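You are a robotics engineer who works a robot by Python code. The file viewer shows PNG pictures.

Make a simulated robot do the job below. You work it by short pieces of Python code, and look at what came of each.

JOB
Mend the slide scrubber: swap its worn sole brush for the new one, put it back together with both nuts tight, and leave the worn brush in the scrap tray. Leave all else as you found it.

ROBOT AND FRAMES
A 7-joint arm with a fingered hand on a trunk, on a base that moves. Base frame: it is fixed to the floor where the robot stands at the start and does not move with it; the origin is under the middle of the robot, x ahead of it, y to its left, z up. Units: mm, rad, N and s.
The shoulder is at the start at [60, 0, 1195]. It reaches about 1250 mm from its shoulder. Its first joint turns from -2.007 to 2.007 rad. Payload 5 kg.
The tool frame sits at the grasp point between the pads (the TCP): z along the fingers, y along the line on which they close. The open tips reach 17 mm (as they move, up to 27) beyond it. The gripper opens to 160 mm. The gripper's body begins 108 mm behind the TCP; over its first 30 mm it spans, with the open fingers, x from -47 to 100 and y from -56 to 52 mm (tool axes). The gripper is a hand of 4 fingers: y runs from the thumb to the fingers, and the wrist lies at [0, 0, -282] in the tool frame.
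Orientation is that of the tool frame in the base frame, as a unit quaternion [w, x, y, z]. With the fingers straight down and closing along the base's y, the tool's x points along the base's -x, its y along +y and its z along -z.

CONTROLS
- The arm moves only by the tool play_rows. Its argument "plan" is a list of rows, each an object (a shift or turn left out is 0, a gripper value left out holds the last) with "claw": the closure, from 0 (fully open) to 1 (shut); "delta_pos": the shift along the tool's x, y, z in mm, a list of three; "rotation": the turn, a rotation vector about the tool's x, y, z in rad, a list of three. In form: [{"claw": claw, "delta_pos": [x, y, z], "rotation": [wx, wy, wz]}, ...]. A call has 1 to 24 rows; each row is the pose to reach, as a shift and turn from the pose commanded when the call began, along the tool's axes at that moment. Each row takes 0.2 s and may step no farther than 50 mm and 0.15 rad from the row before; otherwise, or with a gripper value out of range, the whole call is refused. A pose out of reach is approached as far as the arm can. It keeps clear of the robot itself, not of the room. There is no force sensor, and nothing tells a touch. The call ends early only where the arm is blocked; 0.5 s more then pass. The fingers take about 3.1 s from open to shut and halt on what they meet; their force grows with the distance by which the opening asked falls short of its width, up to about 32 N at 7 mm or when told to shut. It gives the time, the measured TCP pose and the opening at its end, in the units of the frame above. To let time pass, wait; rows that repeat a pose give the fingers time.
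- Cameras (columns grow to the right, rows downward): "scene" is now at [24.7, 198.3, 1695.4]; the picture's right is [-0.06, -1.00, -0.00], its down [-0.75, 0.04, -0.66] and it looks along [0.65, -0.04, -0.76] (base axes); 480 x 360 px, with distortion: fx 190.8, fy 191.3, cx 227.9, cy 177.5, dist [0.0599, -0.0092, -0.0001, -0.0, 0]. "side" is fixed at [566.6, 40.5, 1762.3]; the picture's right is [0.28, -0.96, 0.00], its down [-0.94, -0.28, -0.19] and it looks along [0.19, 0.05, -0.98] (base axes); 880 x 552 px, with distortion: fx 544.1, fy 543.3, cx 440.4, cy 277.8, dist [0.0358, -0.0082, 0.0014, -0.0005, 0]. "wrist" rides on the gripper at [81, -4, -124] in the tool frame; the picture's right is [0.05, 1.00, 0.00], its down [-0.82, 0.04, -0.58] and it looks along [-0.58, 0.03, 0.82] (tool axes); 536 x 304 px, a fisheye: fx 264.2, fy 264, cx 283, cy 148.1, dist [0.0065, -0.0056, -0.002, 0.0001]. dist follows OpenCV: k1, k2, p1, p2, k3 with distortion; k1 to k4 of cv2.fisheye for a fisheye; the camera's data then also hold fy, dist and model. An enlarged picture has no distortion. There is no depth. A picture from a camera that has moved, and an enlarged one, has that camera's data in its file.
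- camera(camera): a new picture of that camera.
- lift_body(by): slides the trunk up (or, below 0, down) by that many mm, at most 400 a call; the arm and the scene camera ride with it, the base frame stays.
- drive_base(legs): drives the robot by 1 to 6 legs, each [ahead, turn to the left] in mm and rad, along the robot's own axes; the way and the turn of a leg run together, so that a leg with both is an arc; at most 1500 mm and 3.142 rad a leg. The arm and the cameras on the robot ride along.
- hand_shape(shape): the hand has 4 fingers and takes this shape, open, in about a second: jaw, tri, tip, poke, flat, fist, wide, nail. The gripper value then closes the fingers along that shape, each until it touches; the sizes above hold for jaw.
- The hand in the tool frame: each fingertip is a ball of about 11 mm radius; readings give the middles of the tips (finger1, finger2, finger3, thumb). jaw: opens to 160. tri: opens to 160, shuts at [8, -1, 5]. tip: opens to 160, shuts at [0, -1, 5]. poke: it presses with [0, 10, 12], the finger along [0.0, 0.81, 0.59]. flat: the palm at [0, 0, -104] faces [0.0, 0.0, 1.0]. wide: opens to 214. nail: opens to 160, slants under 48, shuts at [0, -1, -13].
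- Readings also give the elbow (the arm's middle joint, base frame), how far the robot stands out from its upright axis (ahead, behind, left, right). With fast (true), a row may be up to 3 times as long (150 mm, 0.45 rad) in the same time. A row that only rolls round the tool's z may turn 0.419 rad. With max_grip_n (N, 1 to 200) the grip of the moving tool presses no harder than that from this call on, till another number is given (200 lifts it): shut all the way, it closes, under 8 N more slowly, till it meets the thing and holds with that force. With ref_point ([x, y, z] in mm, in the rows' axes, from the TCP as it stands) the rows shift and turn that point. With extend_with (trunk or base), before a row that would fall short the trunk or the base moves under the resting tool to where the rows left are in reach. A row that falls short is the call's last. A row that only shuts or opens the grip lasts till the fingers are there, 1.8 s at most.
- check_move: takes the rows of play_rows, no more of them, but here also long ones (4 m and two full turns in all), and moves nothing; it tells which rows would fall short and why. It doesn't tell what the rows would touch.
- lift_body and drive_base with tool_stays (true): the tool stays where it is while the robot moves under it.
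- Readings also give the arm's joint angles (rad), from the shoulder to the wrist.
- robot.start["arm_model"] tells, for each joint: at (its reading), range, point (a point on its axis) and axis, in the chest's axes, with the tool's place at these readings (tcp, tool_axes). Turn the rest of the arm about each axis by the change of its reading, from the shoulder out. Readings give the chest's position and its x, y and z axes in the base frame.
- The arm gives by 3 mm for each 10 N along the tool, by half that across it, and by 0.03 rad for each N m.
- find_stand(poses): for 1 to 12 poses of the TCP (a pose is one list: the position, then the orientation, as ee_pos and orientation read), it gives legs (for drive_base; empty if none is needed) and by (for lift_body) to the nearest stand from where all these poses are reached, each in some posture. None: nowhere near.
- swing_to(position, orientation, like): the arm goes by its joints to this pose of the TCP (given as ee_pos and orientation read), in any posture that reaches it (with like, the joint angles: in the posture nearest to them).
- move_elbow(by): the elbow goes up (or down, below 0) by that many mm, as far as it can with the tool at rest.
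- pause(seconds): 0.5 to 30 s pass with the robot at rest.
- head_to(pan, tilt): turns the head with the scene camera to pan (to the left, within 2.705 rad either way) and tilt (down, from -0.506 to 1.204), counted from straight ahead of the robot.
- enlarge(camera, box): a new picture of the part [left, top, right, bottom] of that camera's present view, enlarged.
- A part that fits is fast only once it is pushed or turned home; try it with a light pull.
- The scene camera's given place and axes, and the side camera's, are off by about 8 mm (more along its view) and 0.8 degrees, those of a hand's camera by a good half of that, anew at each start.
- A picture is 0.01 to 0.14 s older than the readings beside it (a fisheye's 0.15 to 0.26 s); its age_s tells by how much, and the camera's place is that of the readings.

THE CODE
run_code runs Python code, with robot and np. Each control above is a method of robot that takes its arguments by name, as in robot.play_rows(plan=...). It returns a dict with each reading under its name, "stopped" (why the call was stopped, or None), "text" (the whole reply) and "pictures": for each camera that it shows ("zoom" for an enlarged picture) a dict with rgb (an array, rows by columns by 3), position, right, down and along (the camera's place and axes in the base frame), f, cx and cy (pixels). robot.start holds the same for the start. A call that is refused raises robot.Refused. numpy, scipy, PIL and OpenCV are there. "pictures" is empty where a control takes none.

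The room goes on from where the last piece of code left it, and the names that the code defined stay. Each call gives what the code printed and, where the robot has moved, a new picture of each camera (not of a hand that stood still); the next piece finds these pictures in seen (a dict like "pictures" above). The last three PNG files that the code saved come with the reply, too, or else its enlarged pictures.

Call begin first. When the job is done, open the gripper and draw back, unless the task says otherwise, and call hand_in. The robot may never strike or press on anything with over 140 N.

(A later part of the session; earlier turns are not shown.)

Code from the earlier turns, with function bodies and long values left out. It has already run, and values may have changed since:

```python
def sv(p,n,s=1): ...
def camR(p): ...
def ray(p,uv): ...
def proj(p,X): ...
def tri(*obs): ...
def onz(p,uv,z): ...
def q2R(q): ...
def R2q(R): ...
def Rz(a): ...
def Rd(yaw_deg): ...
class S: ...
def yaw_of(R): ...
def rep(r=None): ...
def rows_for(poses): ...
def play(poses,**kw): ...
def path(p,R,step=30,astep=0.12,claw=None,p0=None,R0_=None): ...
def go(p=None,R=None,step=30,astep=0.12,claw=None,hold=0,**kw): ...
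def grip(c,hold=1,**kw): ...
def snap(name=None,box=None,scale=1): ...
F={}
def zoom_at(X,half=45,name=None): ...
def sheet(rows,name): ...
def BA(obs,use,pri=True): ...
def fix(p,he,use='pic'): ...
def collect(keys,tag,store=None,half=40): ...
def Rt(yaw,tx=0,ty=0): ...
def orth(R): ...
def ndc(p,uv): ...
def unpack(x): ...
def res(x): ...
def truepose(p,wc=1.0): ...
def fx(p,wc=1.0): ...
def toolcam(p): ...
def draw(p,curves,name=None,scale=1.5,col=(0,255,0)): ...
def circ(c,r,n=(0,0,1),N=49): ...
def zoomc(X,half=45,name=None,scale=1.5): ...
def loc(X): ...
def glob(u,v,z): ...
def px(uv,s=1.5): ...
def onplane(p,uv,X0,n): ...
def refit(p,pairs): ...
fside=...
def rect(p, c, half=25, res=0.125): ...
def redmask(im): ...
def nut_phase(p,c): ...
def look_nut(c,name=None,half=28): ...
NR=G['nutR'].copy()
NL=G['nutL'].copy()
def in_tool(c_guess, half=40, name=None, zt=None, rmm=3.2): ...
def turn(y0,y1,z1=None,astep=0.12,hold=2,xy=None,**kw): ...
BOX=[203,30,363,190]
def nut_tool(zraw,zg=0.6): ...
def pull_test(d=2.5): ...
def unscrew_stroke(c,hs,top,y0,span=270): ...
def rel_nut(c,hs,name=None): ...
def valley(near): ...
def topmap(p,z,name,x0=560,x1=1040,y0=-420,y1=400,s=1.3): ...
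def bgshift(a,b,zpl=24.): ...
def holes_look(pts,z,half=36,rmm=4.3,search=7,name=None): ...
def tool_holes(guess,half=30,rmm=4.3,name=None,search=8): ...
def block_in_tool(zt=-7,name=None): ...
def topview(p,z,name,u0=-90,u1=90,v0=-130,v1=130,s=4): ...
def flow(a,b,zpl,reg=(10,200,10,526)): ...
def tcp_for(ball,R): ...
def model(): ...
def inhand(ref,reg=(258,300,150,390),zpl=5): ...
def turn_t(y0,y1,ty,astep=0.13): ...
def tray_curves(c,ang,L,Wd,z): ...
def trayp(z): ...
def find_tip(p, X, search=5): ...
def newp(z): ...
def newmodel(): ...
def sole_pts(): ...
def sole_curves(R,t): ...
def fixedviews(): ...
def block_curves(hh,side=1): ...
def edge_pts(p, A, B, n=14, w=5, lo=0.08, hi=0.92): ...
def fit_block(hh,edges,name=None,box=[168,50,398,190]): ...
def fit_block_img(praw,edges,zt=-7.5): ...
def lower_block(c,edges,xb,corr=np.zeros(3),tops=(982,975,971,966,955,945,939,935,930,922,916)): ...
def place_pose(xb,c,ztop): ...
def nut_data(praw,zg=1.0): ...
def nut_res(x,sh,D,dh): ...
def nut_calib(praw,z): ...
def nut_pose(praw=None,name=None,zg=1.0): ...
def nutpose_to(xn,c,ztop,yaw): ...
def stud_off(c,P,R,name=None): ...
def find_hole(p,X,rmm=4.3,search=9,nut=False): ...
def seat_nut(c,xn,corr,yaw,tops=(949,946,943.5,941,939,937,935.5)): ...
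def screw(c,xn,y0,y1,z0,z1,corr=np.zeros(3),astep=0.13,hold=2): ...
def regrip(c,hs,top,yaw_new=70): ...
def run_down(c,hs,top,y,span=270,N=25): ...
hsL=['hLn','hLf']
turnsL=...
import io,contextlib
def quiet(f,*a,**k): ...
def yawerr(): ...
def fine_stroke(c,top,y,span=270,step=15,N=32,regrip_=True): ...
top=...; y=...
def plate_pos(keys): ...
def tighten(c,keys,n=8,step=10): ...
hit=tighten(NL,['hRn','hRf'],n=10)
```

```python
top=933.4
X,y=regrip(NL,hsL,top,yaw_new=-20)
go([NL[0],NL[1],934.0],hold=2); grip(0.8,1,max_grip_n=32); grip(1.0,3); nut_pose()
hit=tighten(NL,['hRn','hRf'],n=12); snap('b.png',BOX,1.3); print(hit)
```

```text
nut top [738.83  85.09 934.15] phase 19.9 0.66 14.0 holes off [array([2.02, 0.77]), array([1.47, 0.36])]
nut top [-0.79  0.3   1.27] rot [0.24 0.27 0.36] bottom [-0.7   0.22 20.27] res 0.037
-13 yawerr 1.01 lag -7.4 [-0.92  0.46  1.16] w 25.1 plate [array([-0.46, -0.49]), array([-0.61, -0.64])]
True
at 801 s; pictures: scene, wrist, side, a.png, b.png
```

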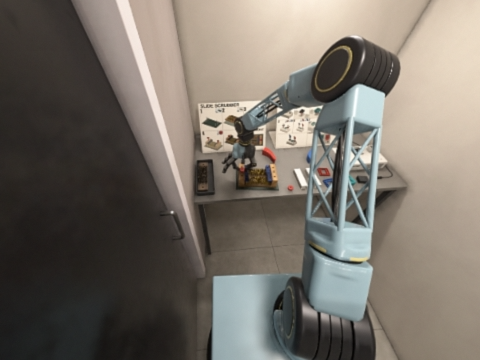

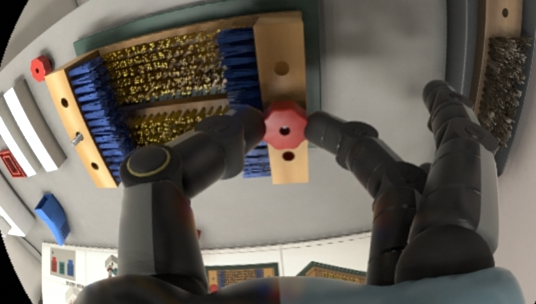

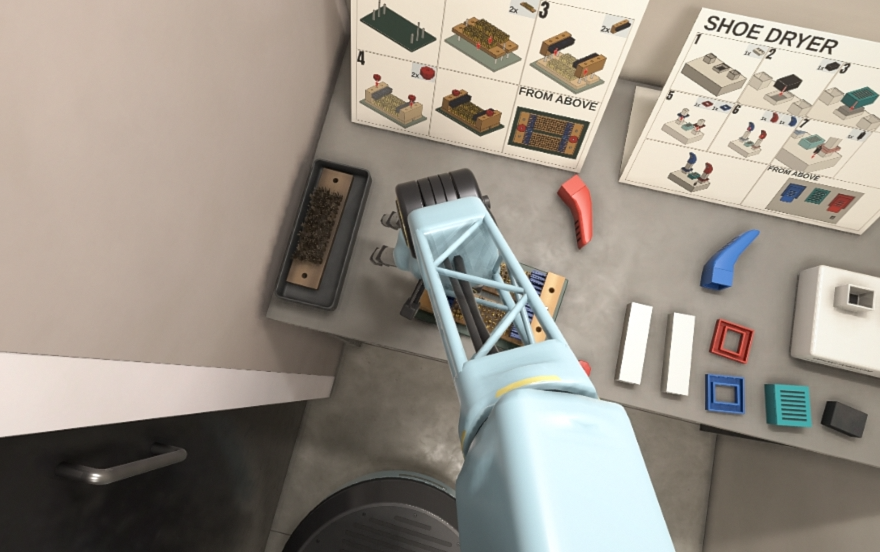

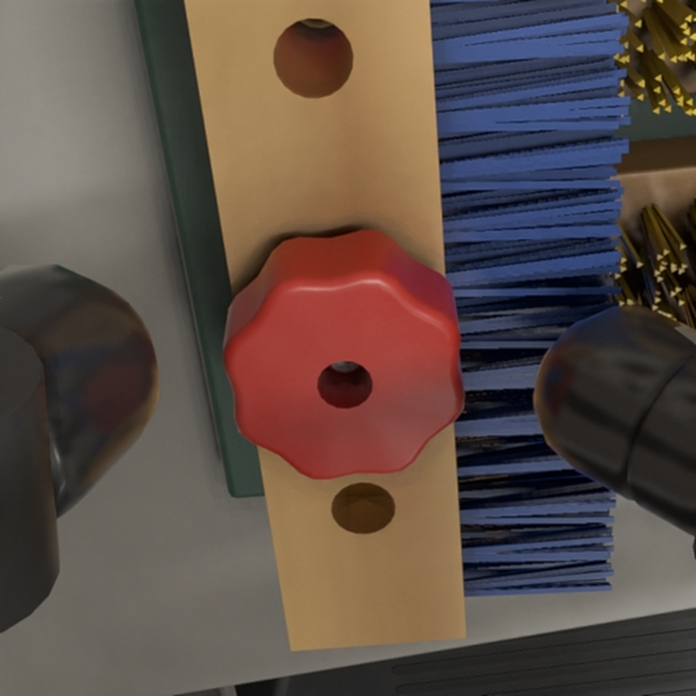

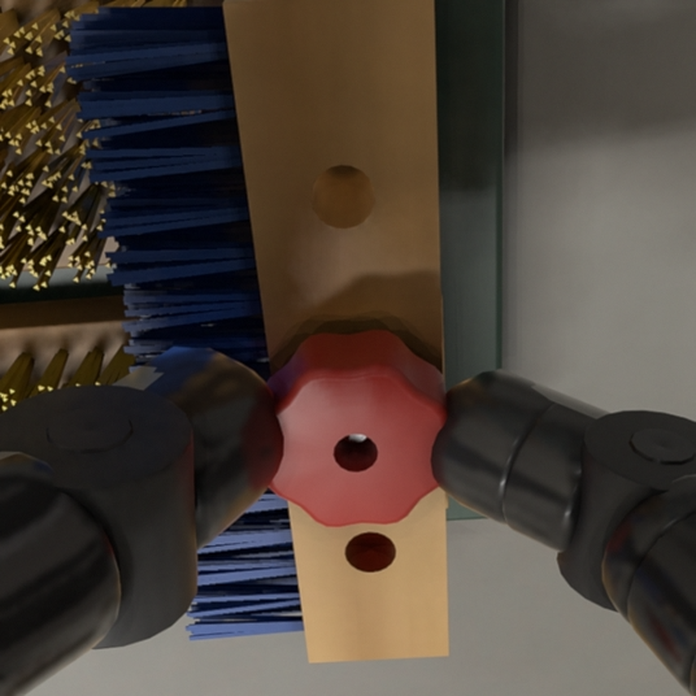

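```python
hit=tighten(NL,['hRn','hRf'],n=14); snap('b.png',BOX,1.3); print(hit)
```

```text
-23 yawerr 1.18 lag -8.6 [-0.86  0.36  1.18] w 25.1 plate [None, array([-0.62, -0.64])]
-33 yawerr 1.28 lag -9.6 [-0.71  0.51  1.23] w 25.1 plate [None, array([-0.62, -0.66])]
-43 yawerr 1.13 lag -10.9 [-0.46  0.56  1.28] w 25.1 plate [None, array([-0.62, -0.66])]
-53 yawerr 1.42 lag -12.3 [-0.44  0.33  1.49] w 25.1 plate [array([-0.5 , -0.47]), array([-0.64, -0.64])]
-63 yawerr 1.43 lag -13.1 [-0.36  0.32  1.44] w 24.9 plate [array([-0.52, -0.47]), array([-0.66, -0.64])]
-73 yawerr 0.68 lag -22.3 [-3.28  0.44  1.35] w 24.8 plate [array([-0.51, -0.47]), array([-0.64, -0.63])]
True
at 808 s; pictures: scene, wrist, side, b.png
```

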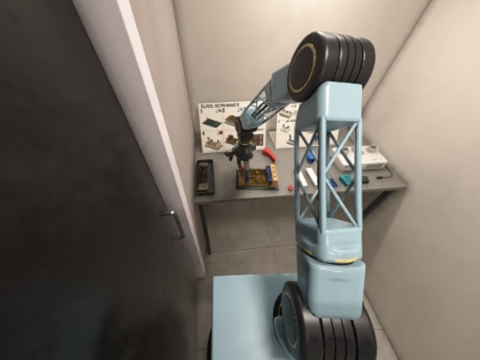

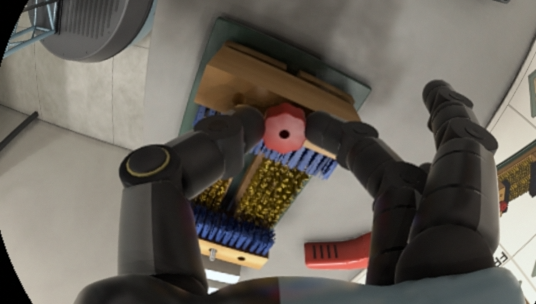

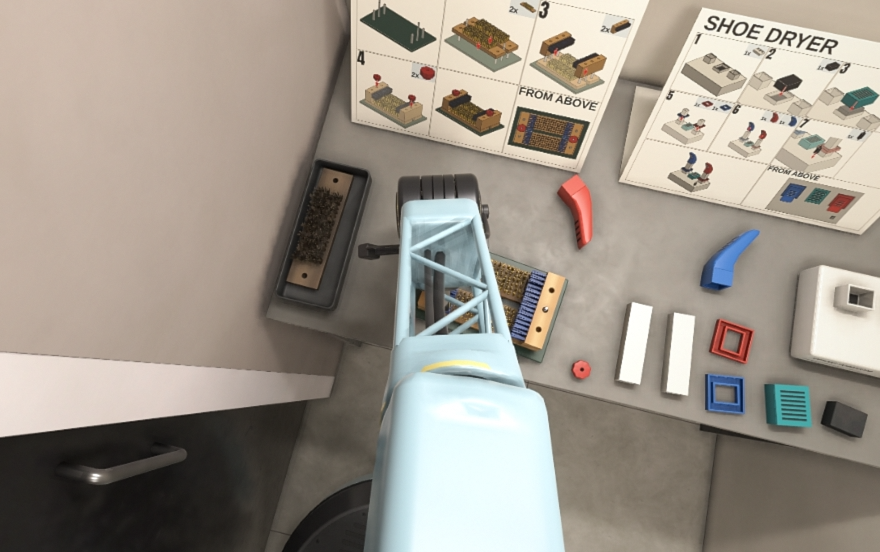

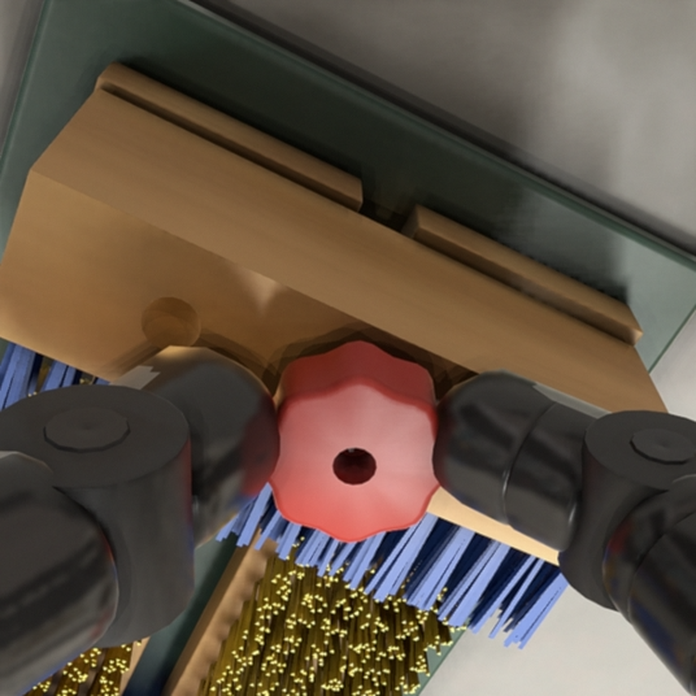

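```python
grip(0.72,3); X=rel_nut([NL[0],NL[1],933.3],hsL); phL=S.ph
go([NL[0],NL[1],990],step=12); go([700,-60,1000],step=30); turn(S.yaw,87.9,astep=0.35,hold=0)
cN=np.array([660.2,-180.4,859.5]); go([cN[0],cN[1],1000],step=30); go([cN[0],cN[1],885],step=20,hold=2); o=look_nut(cN); S.ph=o['ph']; yv=valley(88); print(yv)
go([cN[0],cN[1],860.8],Rd(yv),step=6,hold=2); S.yaw=yv; rep(); x0=nut_pose(name='a.png')
assert np.linalg.norm(x0[:2])<2.5
go(S.p+S.R@np.array([x0[0],x0[1]-0.5,0]),hold=2); nut_pose()
grip(0.8,2,max_grip_n=20); grip(1.0,5); rep(); nut_pose()
go(S.p+[0,0,15],step=5); go([S.p[0],S.p[1],900],hold=2); xn=nut_pose()
go([S.p[0],S.p[1],990],step=25); P,R=nutpose_to(xn,NR,990,70); go(P,R,step=20,hold=3); xn=nut_pose(); P,R=nutpose_to(xn,NR,978,70); go(P,R,step=4,hold=3); rep()
zs=stud_off(NR,P,R,'b.png'); xn2=nut_pose()
```

```text
nut top [739.16  85.68 932.64] phase 17.9 0.69 14.2 holes off []
nut: on axis [ 659.11 -180.44  858.9 ]  at z [ 659.12 -180.75  859.5 ] lobe phase 20.2 amp 0.65 r 14.2
87.6931241989183
t 820.1 pos [657.9, -181.3, 862.5] err [-2.3 -0.9  1.7] roterr(deg,base) [-0.08 -0.08  0.36] yaw 88.1 w 44.5 stopped None
   tips [[29.8, 122.7, -13.3], [0.9, 33.0, 6.9], [-29.8, 122.6, -12.0], [0.5, -34.3, 4.0]] q [0.871, 0.929, 0.766, 1.906, -0.979, 0.735, -2.621]
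nut top [-0.28 -0.02  2.37] rot [-0.16 -0.21  0.16] bottom [-0.35  0.03 21.37] res 0.021
nut top [-0.41  0.29  2.78] rot [-0.17 -0.15  0.17] bottom [-0.46  0.34 21.78] res 0.020
t 824.2 pos [658.0, -181.3, 862.5] err [-2.73 -1.16  1.7 ] roterr(deg,base) [-0.08 -0.08  0.36] yaw 88.1 w 23.0 stopped None
   tips [[30.0, 98.8, 2.2], [0.6, 21.2, 6.4], [-29.9, 99.3, 3.5], [0.0, -22.8, 3.7]] q [0.871, 0.929, 0.768, 1.906, -0.979, 0.735, -2.621]
nut top [-0.43  0.06  1.71] rot [ 0.55 -0.34  0.07] bottom [-0.55 -0.12 20.71] res 0.028
nut top [-0.52  0.13  1.71] rot [0.95 0.19 0.18] bottom [-0.45 -0.18 20.7 ] res 0.028
nut top [-0.3   0.11  1.42] rot [1.19 0.   0.32] bottom [-0.29 -0.28 20.41] res 0.030
t 830.6 pos [727.2, -90.6, 979.7] err [-0.26 -0.6   0.29] roterr(deg,base) [-0.21 -0.01  0.21] yaw 70.2 w 23.0 stopped None
   tips [[30.3, 94.6, 4.6], [0.6, 21.2, 6.4], [-30.0, 96.4, 5.4], [0.3, -22.8, 3.2]] q [0.731, 0.827, 0.857, 1.751, -0.749, 0.949, -2.354]
nut top [-0.39  0.12  1.57] rot [ 1.12 -0.08  0.39] bottom [-0.42 -0.25 20.56] res 0.037
at 831 s; pictures: scene, wrist, side, a.png, b.png
```

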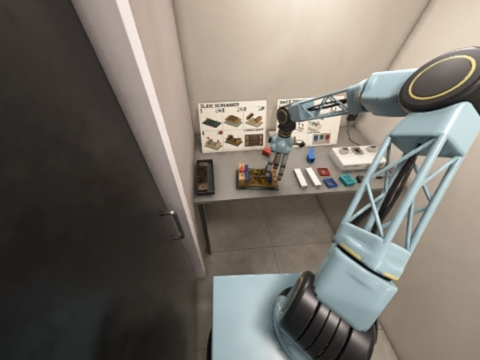

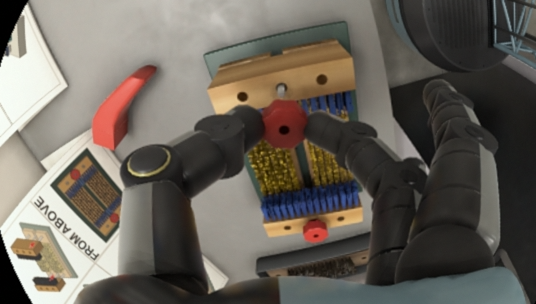

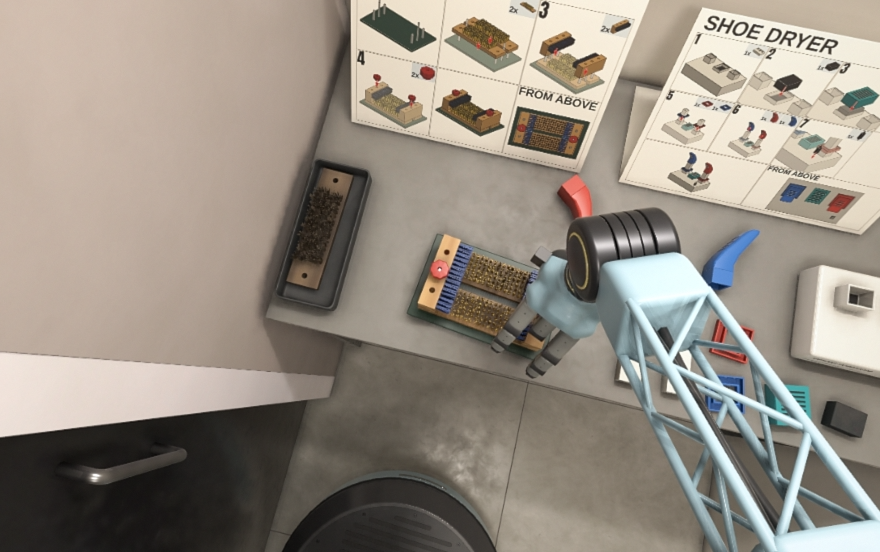

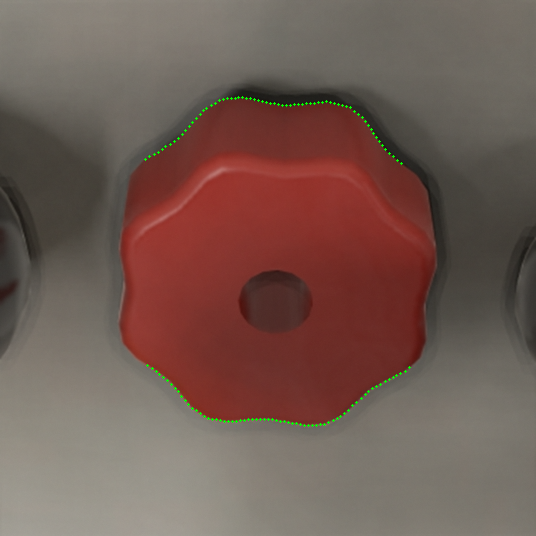

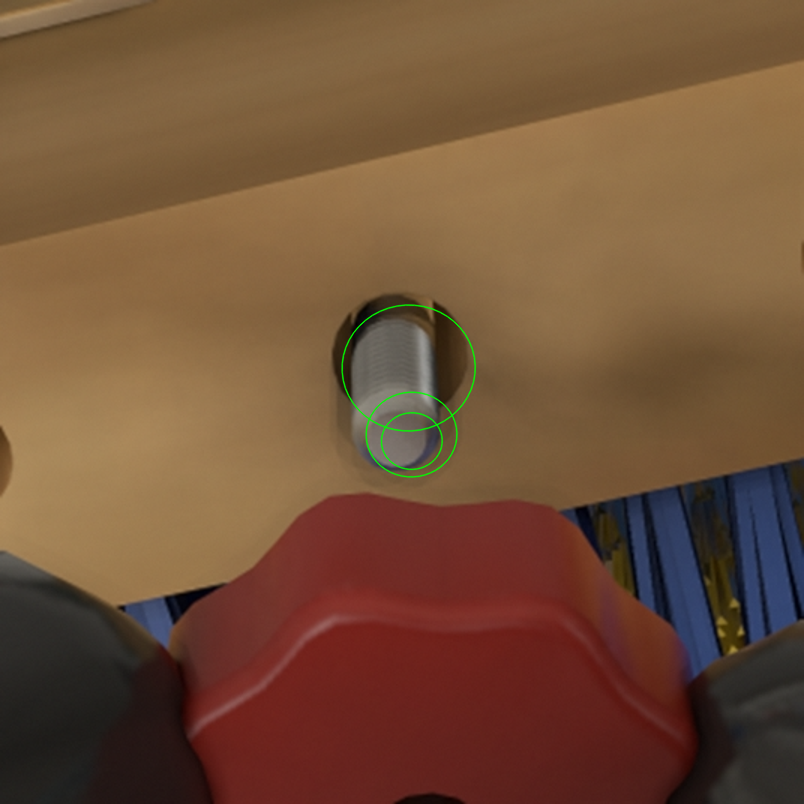

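```python
corr=onz(zs,px((396,437)),926.5)-np.array([NR[0],NR[1],926.5]); print(corr); xn=xn2
P,R=nutpose_to(xn,NR,982,70); go(P+corr,R,hold=1); P,R=nutpose_to(xn,NR,976,70); go(P+corr,R,step=3,hold=3); zs=stud_off(NR,P,R,'b.png'); xn=nut_pose()
```

```text
[ 0.89 -0.55  0.  ]
nut top [-0.45  0.12  1.68] rot [ 1.26 -0.26  0.26] bottom [-0.54 -0.3  20.67] res 0.025
at 832 s; pictures: scene, wrist, side, b.png
```

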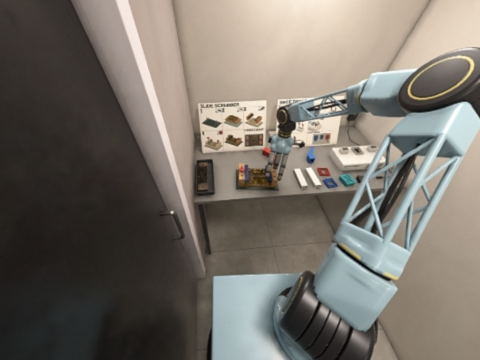

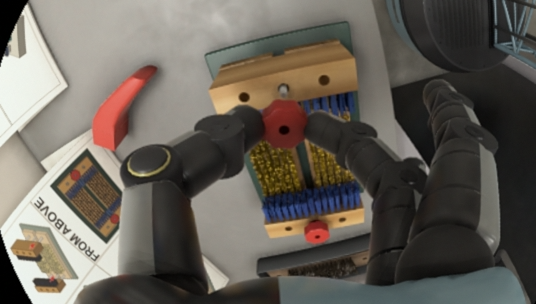

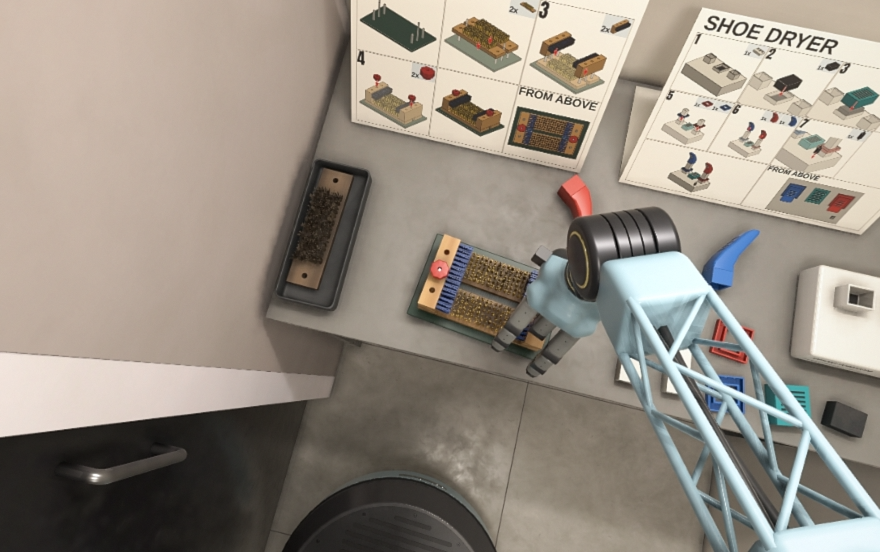

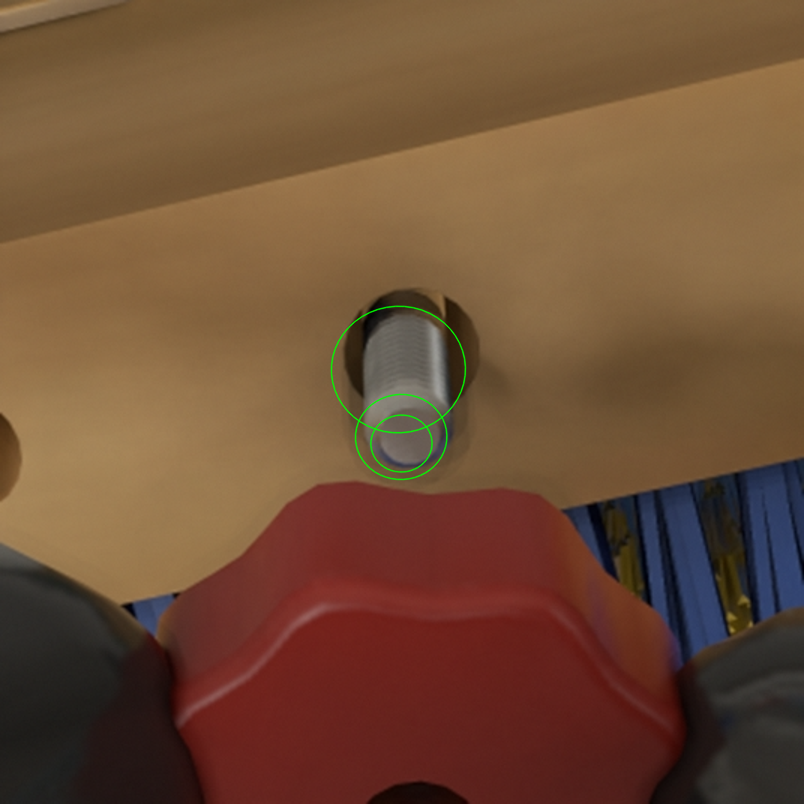

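```python
d=onz(zs,px((407,440)),926.5)-np.array([NR[0],NR[1],926.5]); corr=corr+0.7*d; print(d,corr)
zt=seat_nut(NR,xn,corr,70,tops=(950,946,943.5,941,939,937,935.8)); snap('a.png',BOX,1.3)
```

```text
[-0.44 -0.1   0.  ] [ 0.58 -0.62  0.  ]
950 err [-1.   -0.23  0.92] hand moved 0.00 nut top [-0.35  0.1   1.53] rot [ 1.09 -0.22  0.2 ] bottom [-0.43 -0.27 20.52] res 0.028
946 err [ 0.   -1.03  2.42] hand moved -2.33 nut top [-0.33  0.1   1.48] rot [ 1.13 -0.21  0.29] bottom [-0.4  -0.27 20.48] res 0.030
halt
at 835 s; pictures: scene, wrist, side, a.png
```

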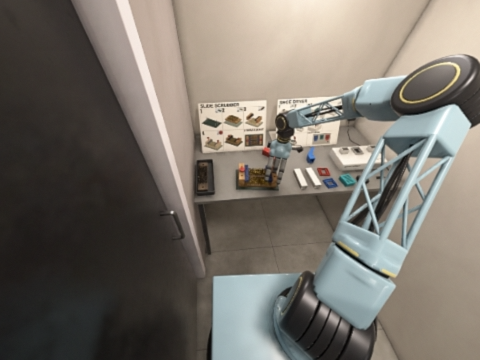

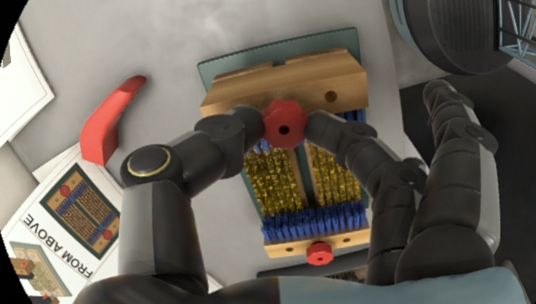

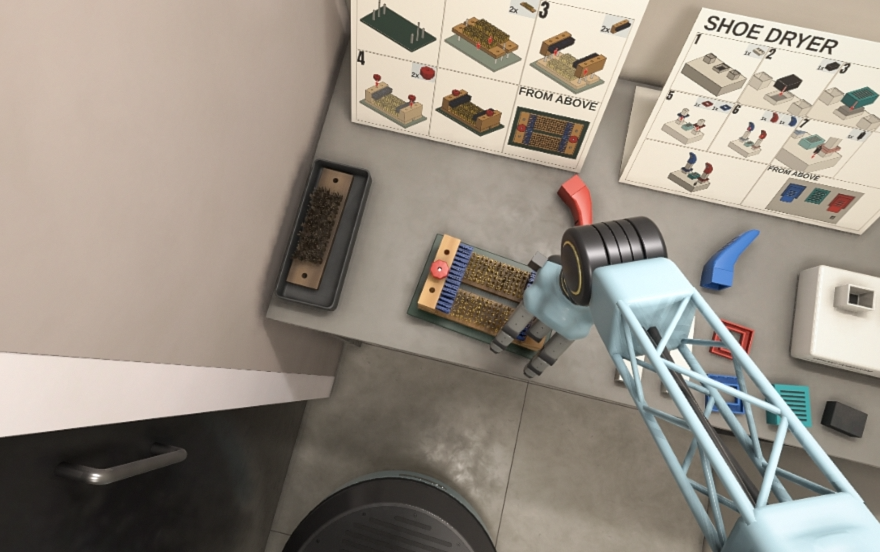

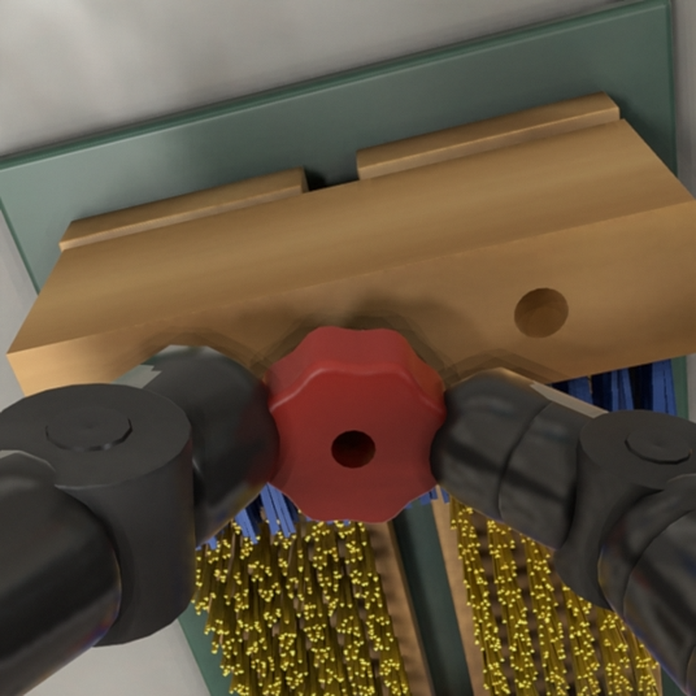

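```python
for zt in (944,942,940,938,936):
    P,R=nutpose_to(xn,NR,zt,70); go(P+corr,R,step=1.5,hold=2); e=np.array(S.r['ee_pos'])-S.p; print(zt,'err',e,end=' '); x=nut_pose()
    if e[2]>3.5 or xn[2]-x[2]>0.9: print('halt'); break
snap('a.png',BOX,1.3)
```

```text
944 err [-0.5  -0.33  1.52] nut top [-0.28  0.16  1.34] rot [ 1.   -0.75  0.19] bottom [-0.53 -0.17 20.33] res 0.032
942 err [ 0.   -0.63  1.22] nut top [-0.25  0.18  1.41] rot [ 1.3  -2.29  0.06] bottom [-1.01 -0.25 20.39] res 0.030
940 err [-1.5  -1.13  1.12] nut top [-0.26  0.16  1.37] rot [ 1.23 -1.4   0.15] bottom [-0.72 -0.25 20.36] res 0.027
938 err [-1.2  -0.13  1.32] nut top [-0.26  0.02  1.42] rot [ 1.57 -2.31  0.13] bottom [-1.02 -0.5  20.39] res 0.027
936 err [-1.9   1.17  0.12] nut top [-0.44 -0.02  1.51] rot [ 1.37 -0.24  0.06] bottom [-0.52 -0.47 20.5 ] res 0.030
at 840 s; pictures: scene, wrist, side, a.png
```

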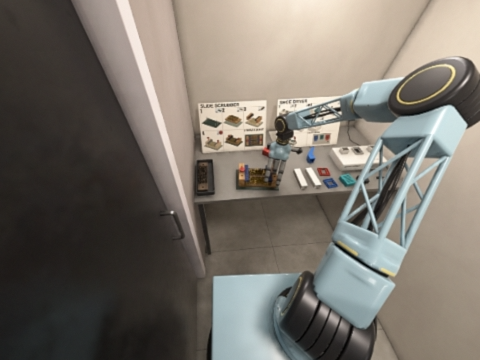

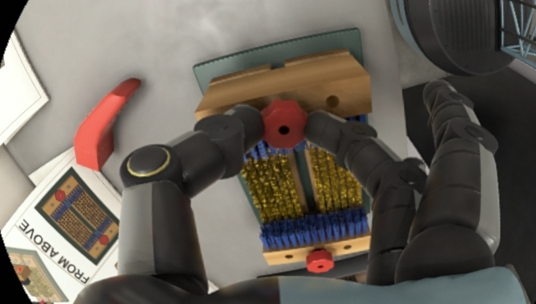

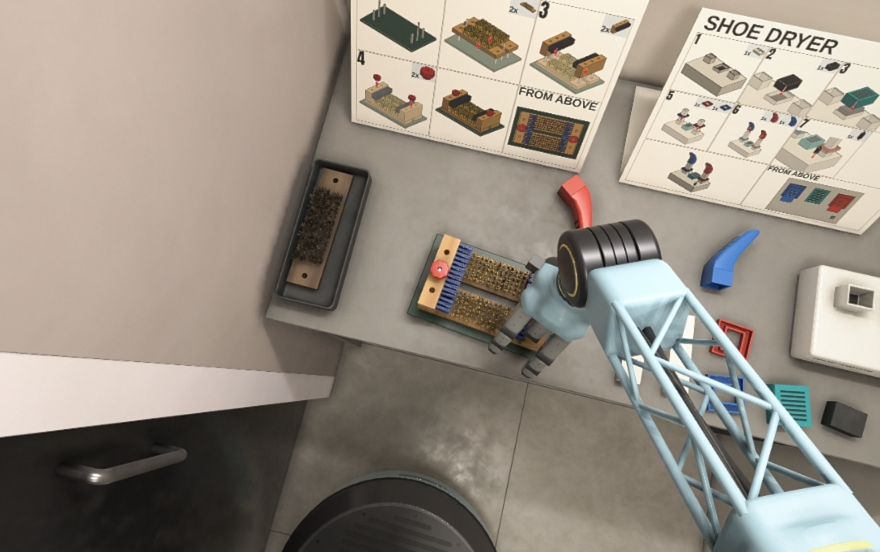

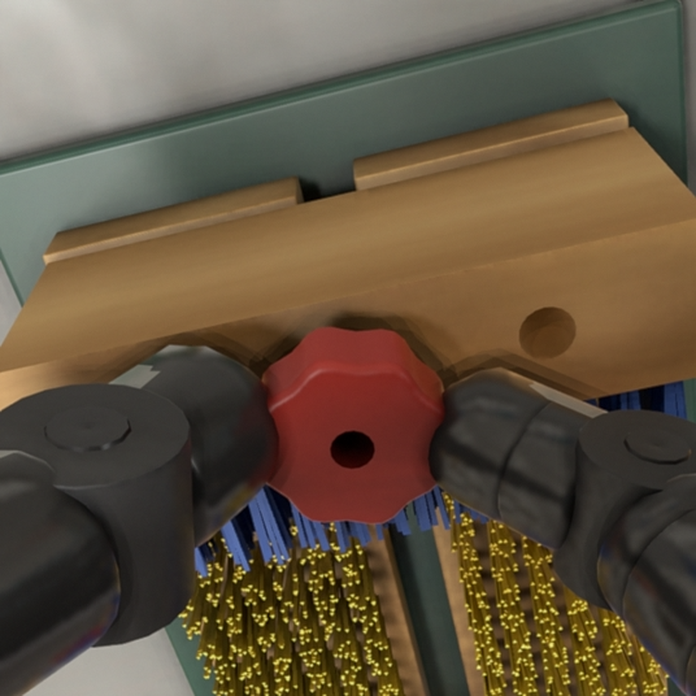

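```python
hsR=['hRn','hRf']
P,R=nutpose_to(xn,NR,935.0,70); go(P+corr*0.7,R,hold=2); print(np.array(S.r['ee_pos'])-S.p); xn=nut_pose()
screw(NR,xn,70,-65,935.2,935.2,corr*0.3); rep(); nut_pose()
screw(NR,xn,-65,-200,935.2,935.0); rep(); nut_pose(); X=rel_nut([NR[0],NR[1],937],hsR,'a.png')
P,R=nutpose_to(xn,NR,937.3,-200); go(P,R,hold=2); rise,p0=pull_test(2.5); go(p0,hold=1)
```

```text
[-1.82  0.99  0.82]
nut top [-0.53 -0.04  1.36] rot [ 1.36 -0.23  0.17] bottom [-0.6  -0.49 20.35] res 0.029
t 844.7 pos [727.0, -90.1, 937.7] err [-0.38 -0.71  1.14] roterr(deg,base) [ 0.26 -0.21 -0.09] yaw -65.1 w 23.5 stopped None
   tips [[30.3, 94.6, 4.6], [0.6, 21.2, 6.4], [-30.0, 96.4, 5.4], [-0.9, -23.3, 2.2]] q [0.335, 0.696, 0.257, 1.794, -0.237, 0.658, -0.386]
nut top [-0.49  0.51  1.23] rot [ 1.11 -0.14 -0.68] bottom [-0.54  0.14 20.22] res 0.037
t 849.2 pos [727.2, -90.2, 937.5] err [-0.71 -0.33  1.14] roterr(deg,base) [-0.07  0.23 -0.04] yaw 160.0 w 22.8 stopped None
   tips [[30.3, 94.6, 4.6], [0.6, 21.2, 6.4], [-30.1, 93.6, 5.2], [-0.4, -24.2, 4.6]] q [-0.147, 0.723, -0.365, 1.773, 0.333, 0.709, 1.531]
nut top [-0.18 -0.09  1.35] rot [ 1.42 -0.09 -0.6 ] bottom [-0.21 -0.56 20.34] res 0.023
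nut top [727.6  -88.99 935.76] phase 2.5 0.66 14.3 holes off [array([-0.43, -0.78]), array([-0.33, -0.83])]
   pull: hand rose 0.53, nut rose -0.03 w 22.2
at 851 s; pictures: scene, wrist, side, a.png
```

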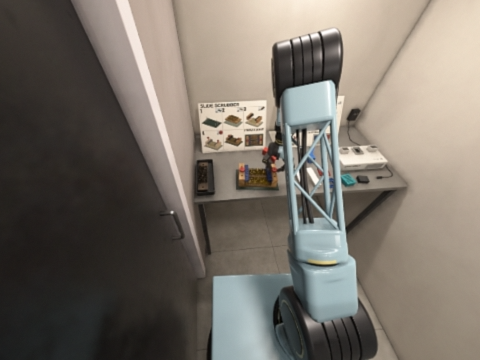

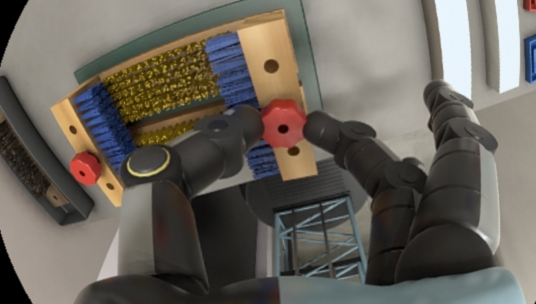

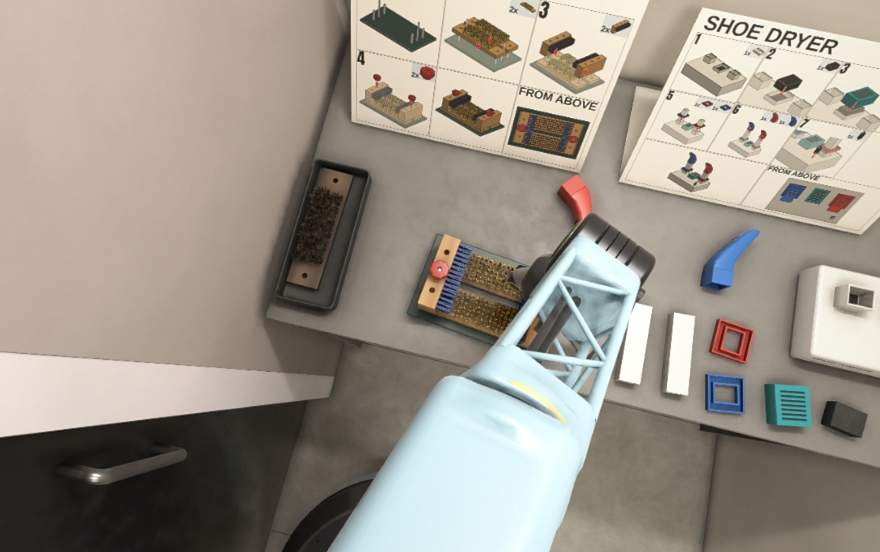

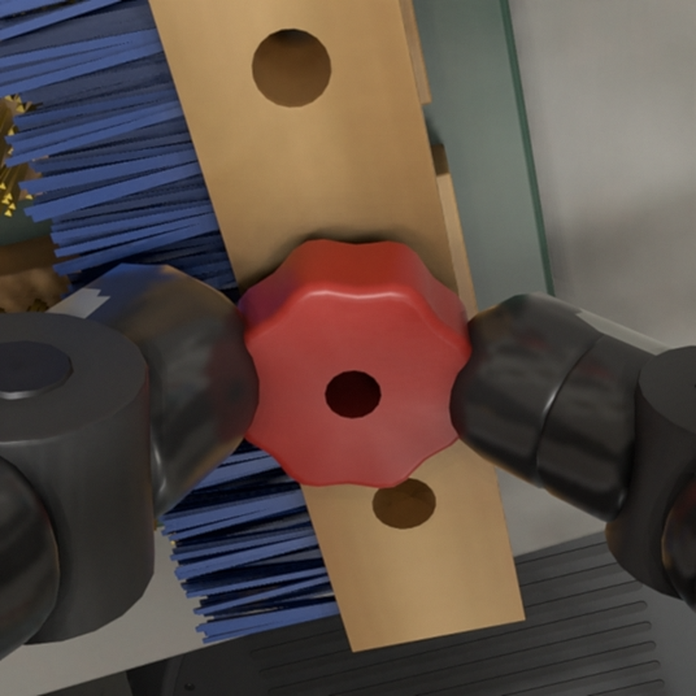

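```python
top=936.6; turnsR=0.75
for i in range(2):
    X,y=regrip(NR,hsR,top); top=run_down(NR,hsR,top,y); turnsR+=0.75
def fine_stroke(c,top,y,span=270,step=22.5,N=32):
    go([c[0],c[1],max(top,933.3)+0.5],hold=2); grip(0.8,1,max_grip_n=N); grip(1.0,3)
    log=[]
    for k in range(int(span/step)):
        turn(S.yaw,S.yaw-step,z1=max(S.p[2]-step/360,933.7),astep=0.1,hold=1)
        try: x=quiet(nut_pose); rz=float(np.degrees(x[5]))
        except Exception: rz=np.nan
        log.append((round(S.yaw),round(float(yawerr()),2),round(rz,1)))
        if yawerr()>0.7 or abs(rz)>3.5: print(log); return True
    print(log); return False
for i in range(4):
    X,y=regrip(NR,hsR,top); hit=fine_stroke(NR,top,y); d=(y-S.yaw)/360; top-=d; turnsR+=d
    if hit: break
print(hit,top,turnsR); rep(); snap('b.png',BOX,1.3)
```

```text
nut top [727.6  -88.99 935.85] phase 3.0 0.69 14.4 holes off [array([-0.63, -0.96]), array([-0.52, -1.11])]
nut top [-0.21 -0.19  1.58] rot [ 0.1  -0.16 -0.55] bottom [-0.26 -0.22 20.58] res 0.025
   yaw err -0.10 [-0.22  0.08  1.25]
nut top [727.61 -89.04 935.17] phase 3.3 0.68 14.4 holes off [array([-0.81, -0.3 ]), array([-0.74, -0.51])]
nut top [-0.35 -0.23  1.53] rot [ 0.23 -0.08 -0.47] bottom [-0.38 -0.31 20.53] res 0.024
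   yaw err -0.39 [-0.22 -0.32  0.9 ]
nut top [727.6  -89.05 934.45] phase 3.3 0.65 14.3 holes off [array([-0.04, -0.84]), array([-0.1 , -0.98])]
[(48, 0.16, -0.6), (26, -0.1, -0.6), (3, -0.05, -0.5), (-19, -0.09, -0.6), (-42, 0.06, -0.6), (-64, -0.02, -0.9), (-87, -0.09, -0.8), (-109, 0.03, -0.7), (-132, -0.09, -0.5), (-154, -0.1, -0.6), (-177, 0.07, -0.7), (-199, 0.02, -0.6)]
nut top [727.6  -89.05 933.61] phase 3.7 0.63 14.3 holes off [array([ 0.32, -0.62]), array([-0.  , -0.82])]
[(49, 0.29, -0.4), (26, 0.25, -0.5), (4, -0.07, -0.4), (-19, -0.24, -0.5), (-41, -0.32, -0.5), (-64, 0.16, -0.8), (-86, 0.23, -0.6), (-109, 0.21, -0.6), (-131, 0.19, -0.4), (-154, 0.0, -0.5), (-176, 0.16, -0.6), (-199, 0.01, -0.6)]
nut top [727.61 -89.03 933.  ] phase 4.2 0.63 14.3 holes off [array([ 0.23, -0.32]), array([ 0.23, -0.59])]
[(49, 0.07, -0.5), (27, -0.0, -0.5), (4, 0.03, -0.5), (-18, -0.02, -0.7), (-41, -0.07, -1.1), (-63, 0.35, -1.7), (-86, -0.08, -2.2), (-108, 0.31, -3.2), (-131, 0.48, -4.0)]
True 933.0375 4.3125
t 952.0 pos [726.9, -90.3, 931.8] err [-0.52 -0.62 -1.9 ] roterr(deg,base) [ 0.1  -0.21  0.48] yaw -130.3 w 22.9 stopped None
   tips [[29.7, 94.4, 3.6], [0.7, 20.4, 6.8], [-30.3, 95.4, 4.9], [0.1, -23.0, 3.1]] q [0.077, 0.698, -0.077, 1.778, 0.082, 0.663, 0.503]
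at 952 s; pictures: scene, wrist, side, a.png, b.png
```

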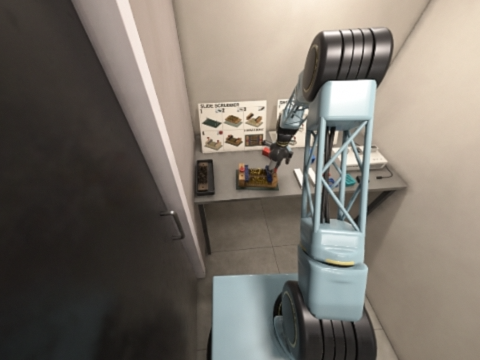

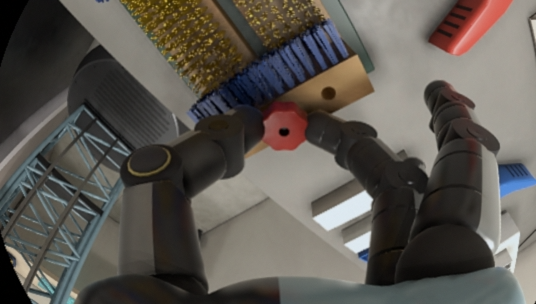

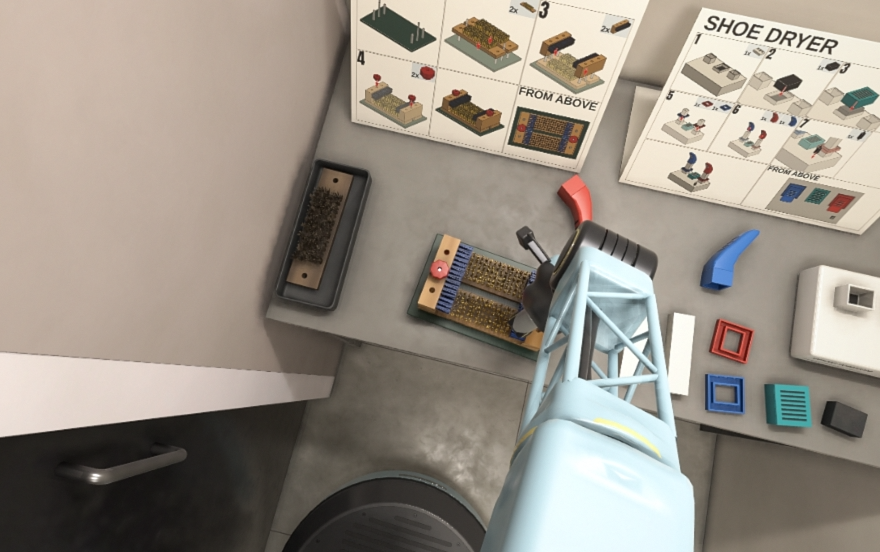

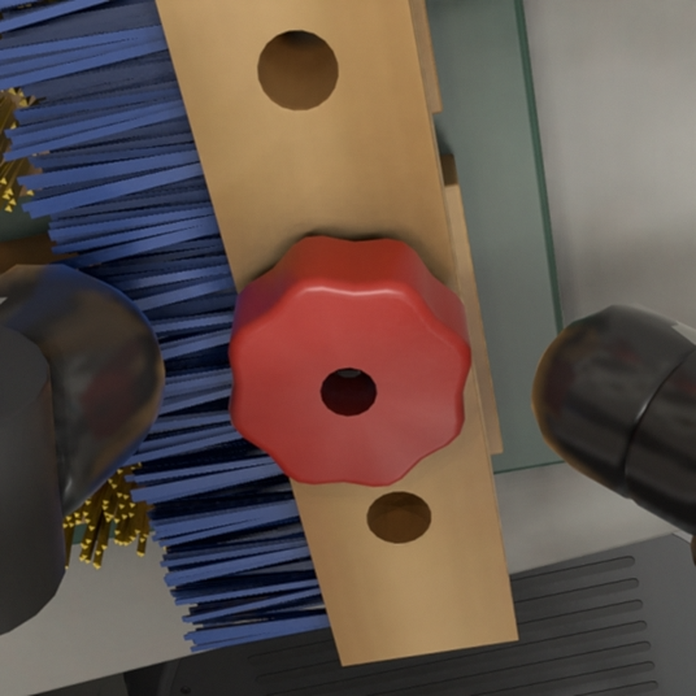

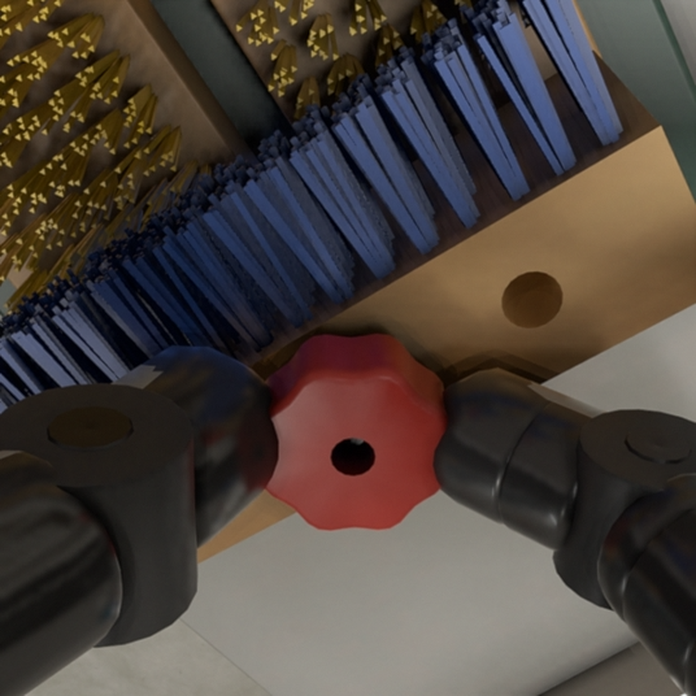

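```python
X,y=regrip(NR,hsR,933.2,yaw_new=20)
go([NR[0],NR[1],934.0],hold=2); grip(0.8,1,max_grip_n=32); grip(1.0,3); nut_pose(); print(plate_pos(hsL))
turn(S.yaw,S.yaw-10,astep=0.06,hold=2)
hit=tighten(NR,hsL,n=18); snap('b.png',BOX,1.3); print(hit)
```

```text
nut top [727.58 -89.79 931.77] phase 32.1 0.65 14.3 holes off [array([ 0.07, -0.73])]
nut top [-1.85  0.25 -0.02] rot [-0.04  0.78 -0.22] bottom [-1.59  0.26 18.98] res 0.030
[array([0.5 , 0.44]), array([ 0.39, -0.14])]
-10 yawerr 0.67 lag -4.8 [-1.72  0.27  0.15] w 23.9 plate [array([0.51, 0.45]), array([ 0.39, -0.14])]
-20 yawerr 0.39 lag -5.7 [-1.52  0.35  0.12] w 24.0 plate [array([0.51, 0.45]), array([ 0.39, -0.14])]
-30 yawerr 0.88 lag -6.0 [-1.74  0.49  0.16] w 24.0 plate [array([0.51, 0.46]), array([ 0.4 , -0.15])]
-40 yawerr 0.80 lag -7.0 [-1.73  0.42  0.03] w 24.0 plate [array([0.51, 0.46]), array([ 0.4 , -0.15])]
-50 yawerr 1.04 lag -7.0 [-1.75  0.62  0.15] w 24.0 plate [array([0.52, 0.46]), array([ 0.4 , -0.15])]
-60 yawerr 0.94 lag -8.3 [-1.68  0.41  0.41] w 24.0 plate [array([0.53, 0.47]), array([ 0.4 , -0.15])]
-70 yawerr 1.04 lag -8.7 [-1.7   0.55  0.3 ] w 24.0 plate [array([0.52, 0.46]), array([ 0.41, -0.15])]
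-80 yawerr 1.39 lag -10.2 [-1.32  0.59  0.22] w 24.0 plate [array([0.53, 0.46]), array([ 0.41, -0.15])]
-90 yawerr 1.24 lag -11.5 [-1.04  0.53  0.52] w 23.7 plate [array([0.53, 0.46]), array([ 0.41, -0.15])]
-100 yawerr 1.34 lag -13.1 [-0.91  0.53  0.63] w 23.7 plate [array([0.53, 0.46]), array([ 0.41, -0.15])]
-110 yawerr 1.46 lag -15.5 [-1.16  0.68  0.87] w 24.1 plate [array([0.53, 0.45]), array([ 0.42, -0.15])]
-120 yawerr 1.51 lag -18.1 [-1.61  0.52  0.84] w 24.0 plate [array([0.54, 0.46]), array([ 0.43, -0.15])]
-130 yawerr 0.84 lag 16.2 [-5.76  0.55  0.72] w 23.0 plate [array([0.69, 0.11]), array([ 0.52, -0.84])]
True
at 976 s; pictures: scene, wrist, side, a.png, b.png
```

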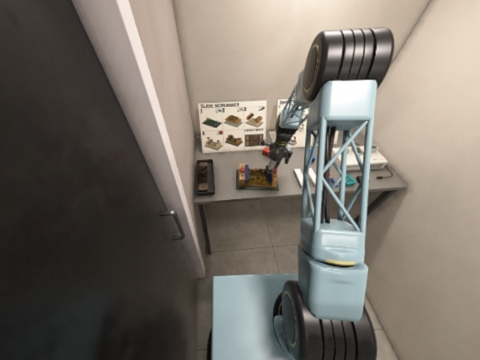

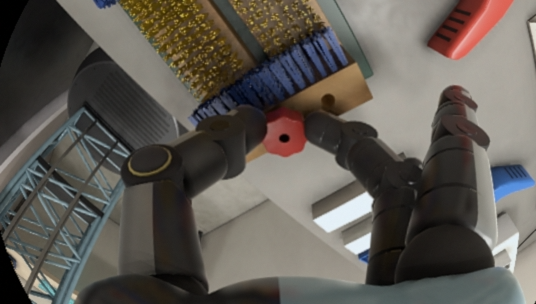

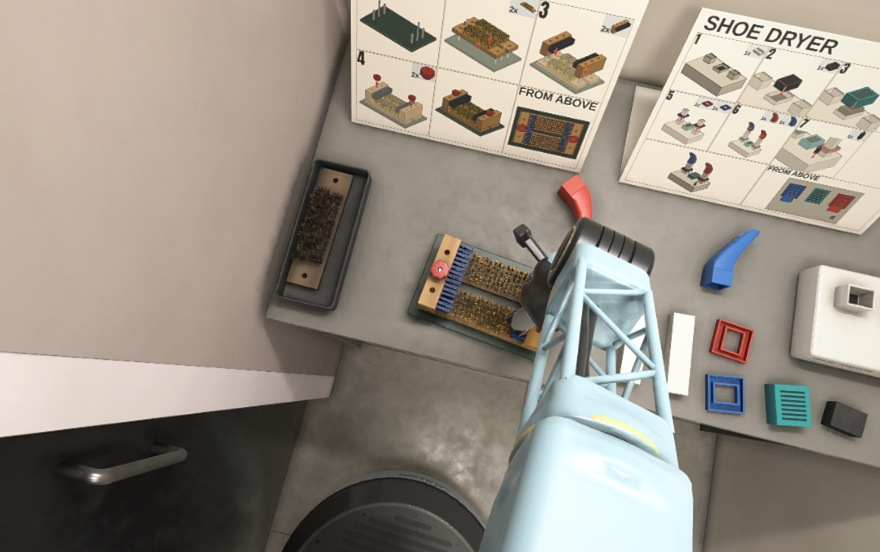

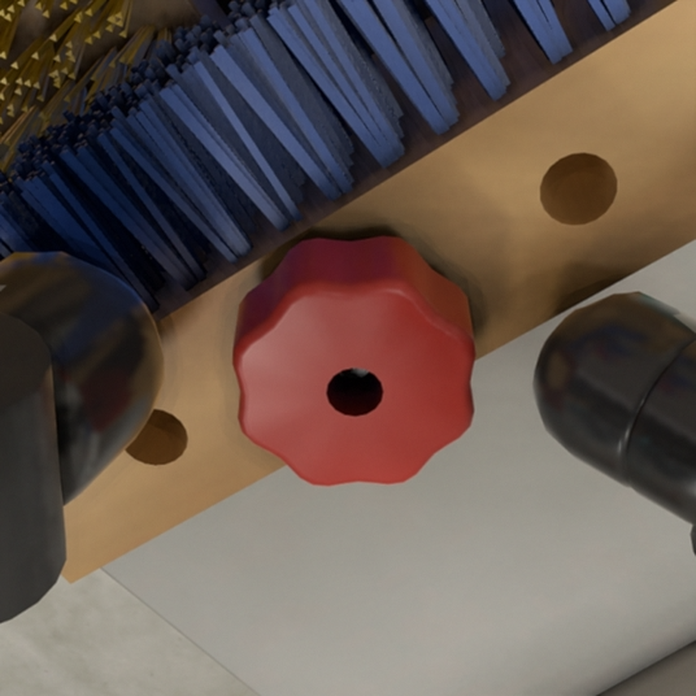

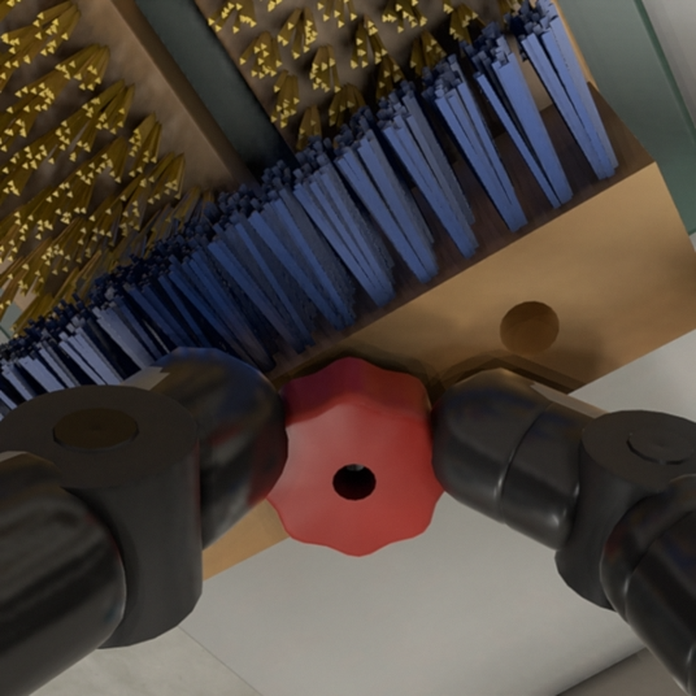

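```python
grip(0.70,3); X=rel_nut([NR[0],NR[1],933.2],hsR); phR=S.ph
go([NR[0],NR[1],975],step=10); go([NL[0],NL[1],975],step=30); S.ph=phL; y=valley(-140); turn(S.yaw,y,hold=0); go([NL[0],NL[1],942],step=10,hold=2); X=rel_nut([NL[0],NL[1],933.2],hsL); ph0=S.ph
go([NL[0],NL[1],934.2],hold=2); x=nut_pose(); go(S.p+S.R@np.array([x[0],x[1],0]),hold=2); grip(0.8,1,max_grip_n=32); grip(1.0,4); nut_pose()
for k in range(3):
    turn(S.yaw,S.yaw-4,astep=0.06,hold=2); print('yawerr %.2f'%yawerr(),end=' '); nut_pose()
turn(S.yaw,S.yaw+8,astep=0.06,hold=1); grip(0.72,3); X=rel_nut([NL[0],NL[1],933.2],hsL,'a.png'); print('nut turned by',S.ph-ph0)
go([NL[0],NL[1],990],step=12,hold=1)
```

```text
nut top [727.49 -89.73 931.34] phase 12.0 0.64 14.4 holes off [array([-0.97, -2.8 ])]
nut top [738.82  85.68 934.71] phase 17.6 0.50 14.1 holes off [array([1.81, 0.46]), array([ 1.72, -0.66])]
nut top [-0.49  0.68  0.46] rot [-0.09  0.07 -0.78] bottom [-0.46  0.71 19.46] res 0.028
nut top [ 0.92  0.78 -0.19] rot [ 0.07  0.09 -0.82] bottom [ 0.95  0.76 18.81] res 0.029
yawerr 0.53 nut top [ 0.83  0.66 -0.05] rot [-0.14 -0.16 -4.28] bottom [ 0.78  0.71 18.95] res 0.033
yawerr 0.95 nut top [0.76 0.69 0.01] rot [-0.02 -0.03 -7.57] bottom [ 0.75  0.7  19.01] res 0.032
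yawerr 1.25 nut top [0.49 0.74 0.2 ] rot [  0.05  -0.09 -10.96] bottom [ 0.46  0.72 19.2 ] res 0.033
nut top [738.92  85.58 934.39] phase 18.1 0.44 13.9 holes off [array([ 1.67, -0.33]), array([ 1.08, -1.19])]
nut turned by 0.5315787518893593
at 997 s; pictures: scene, wrist, side, a.png
```

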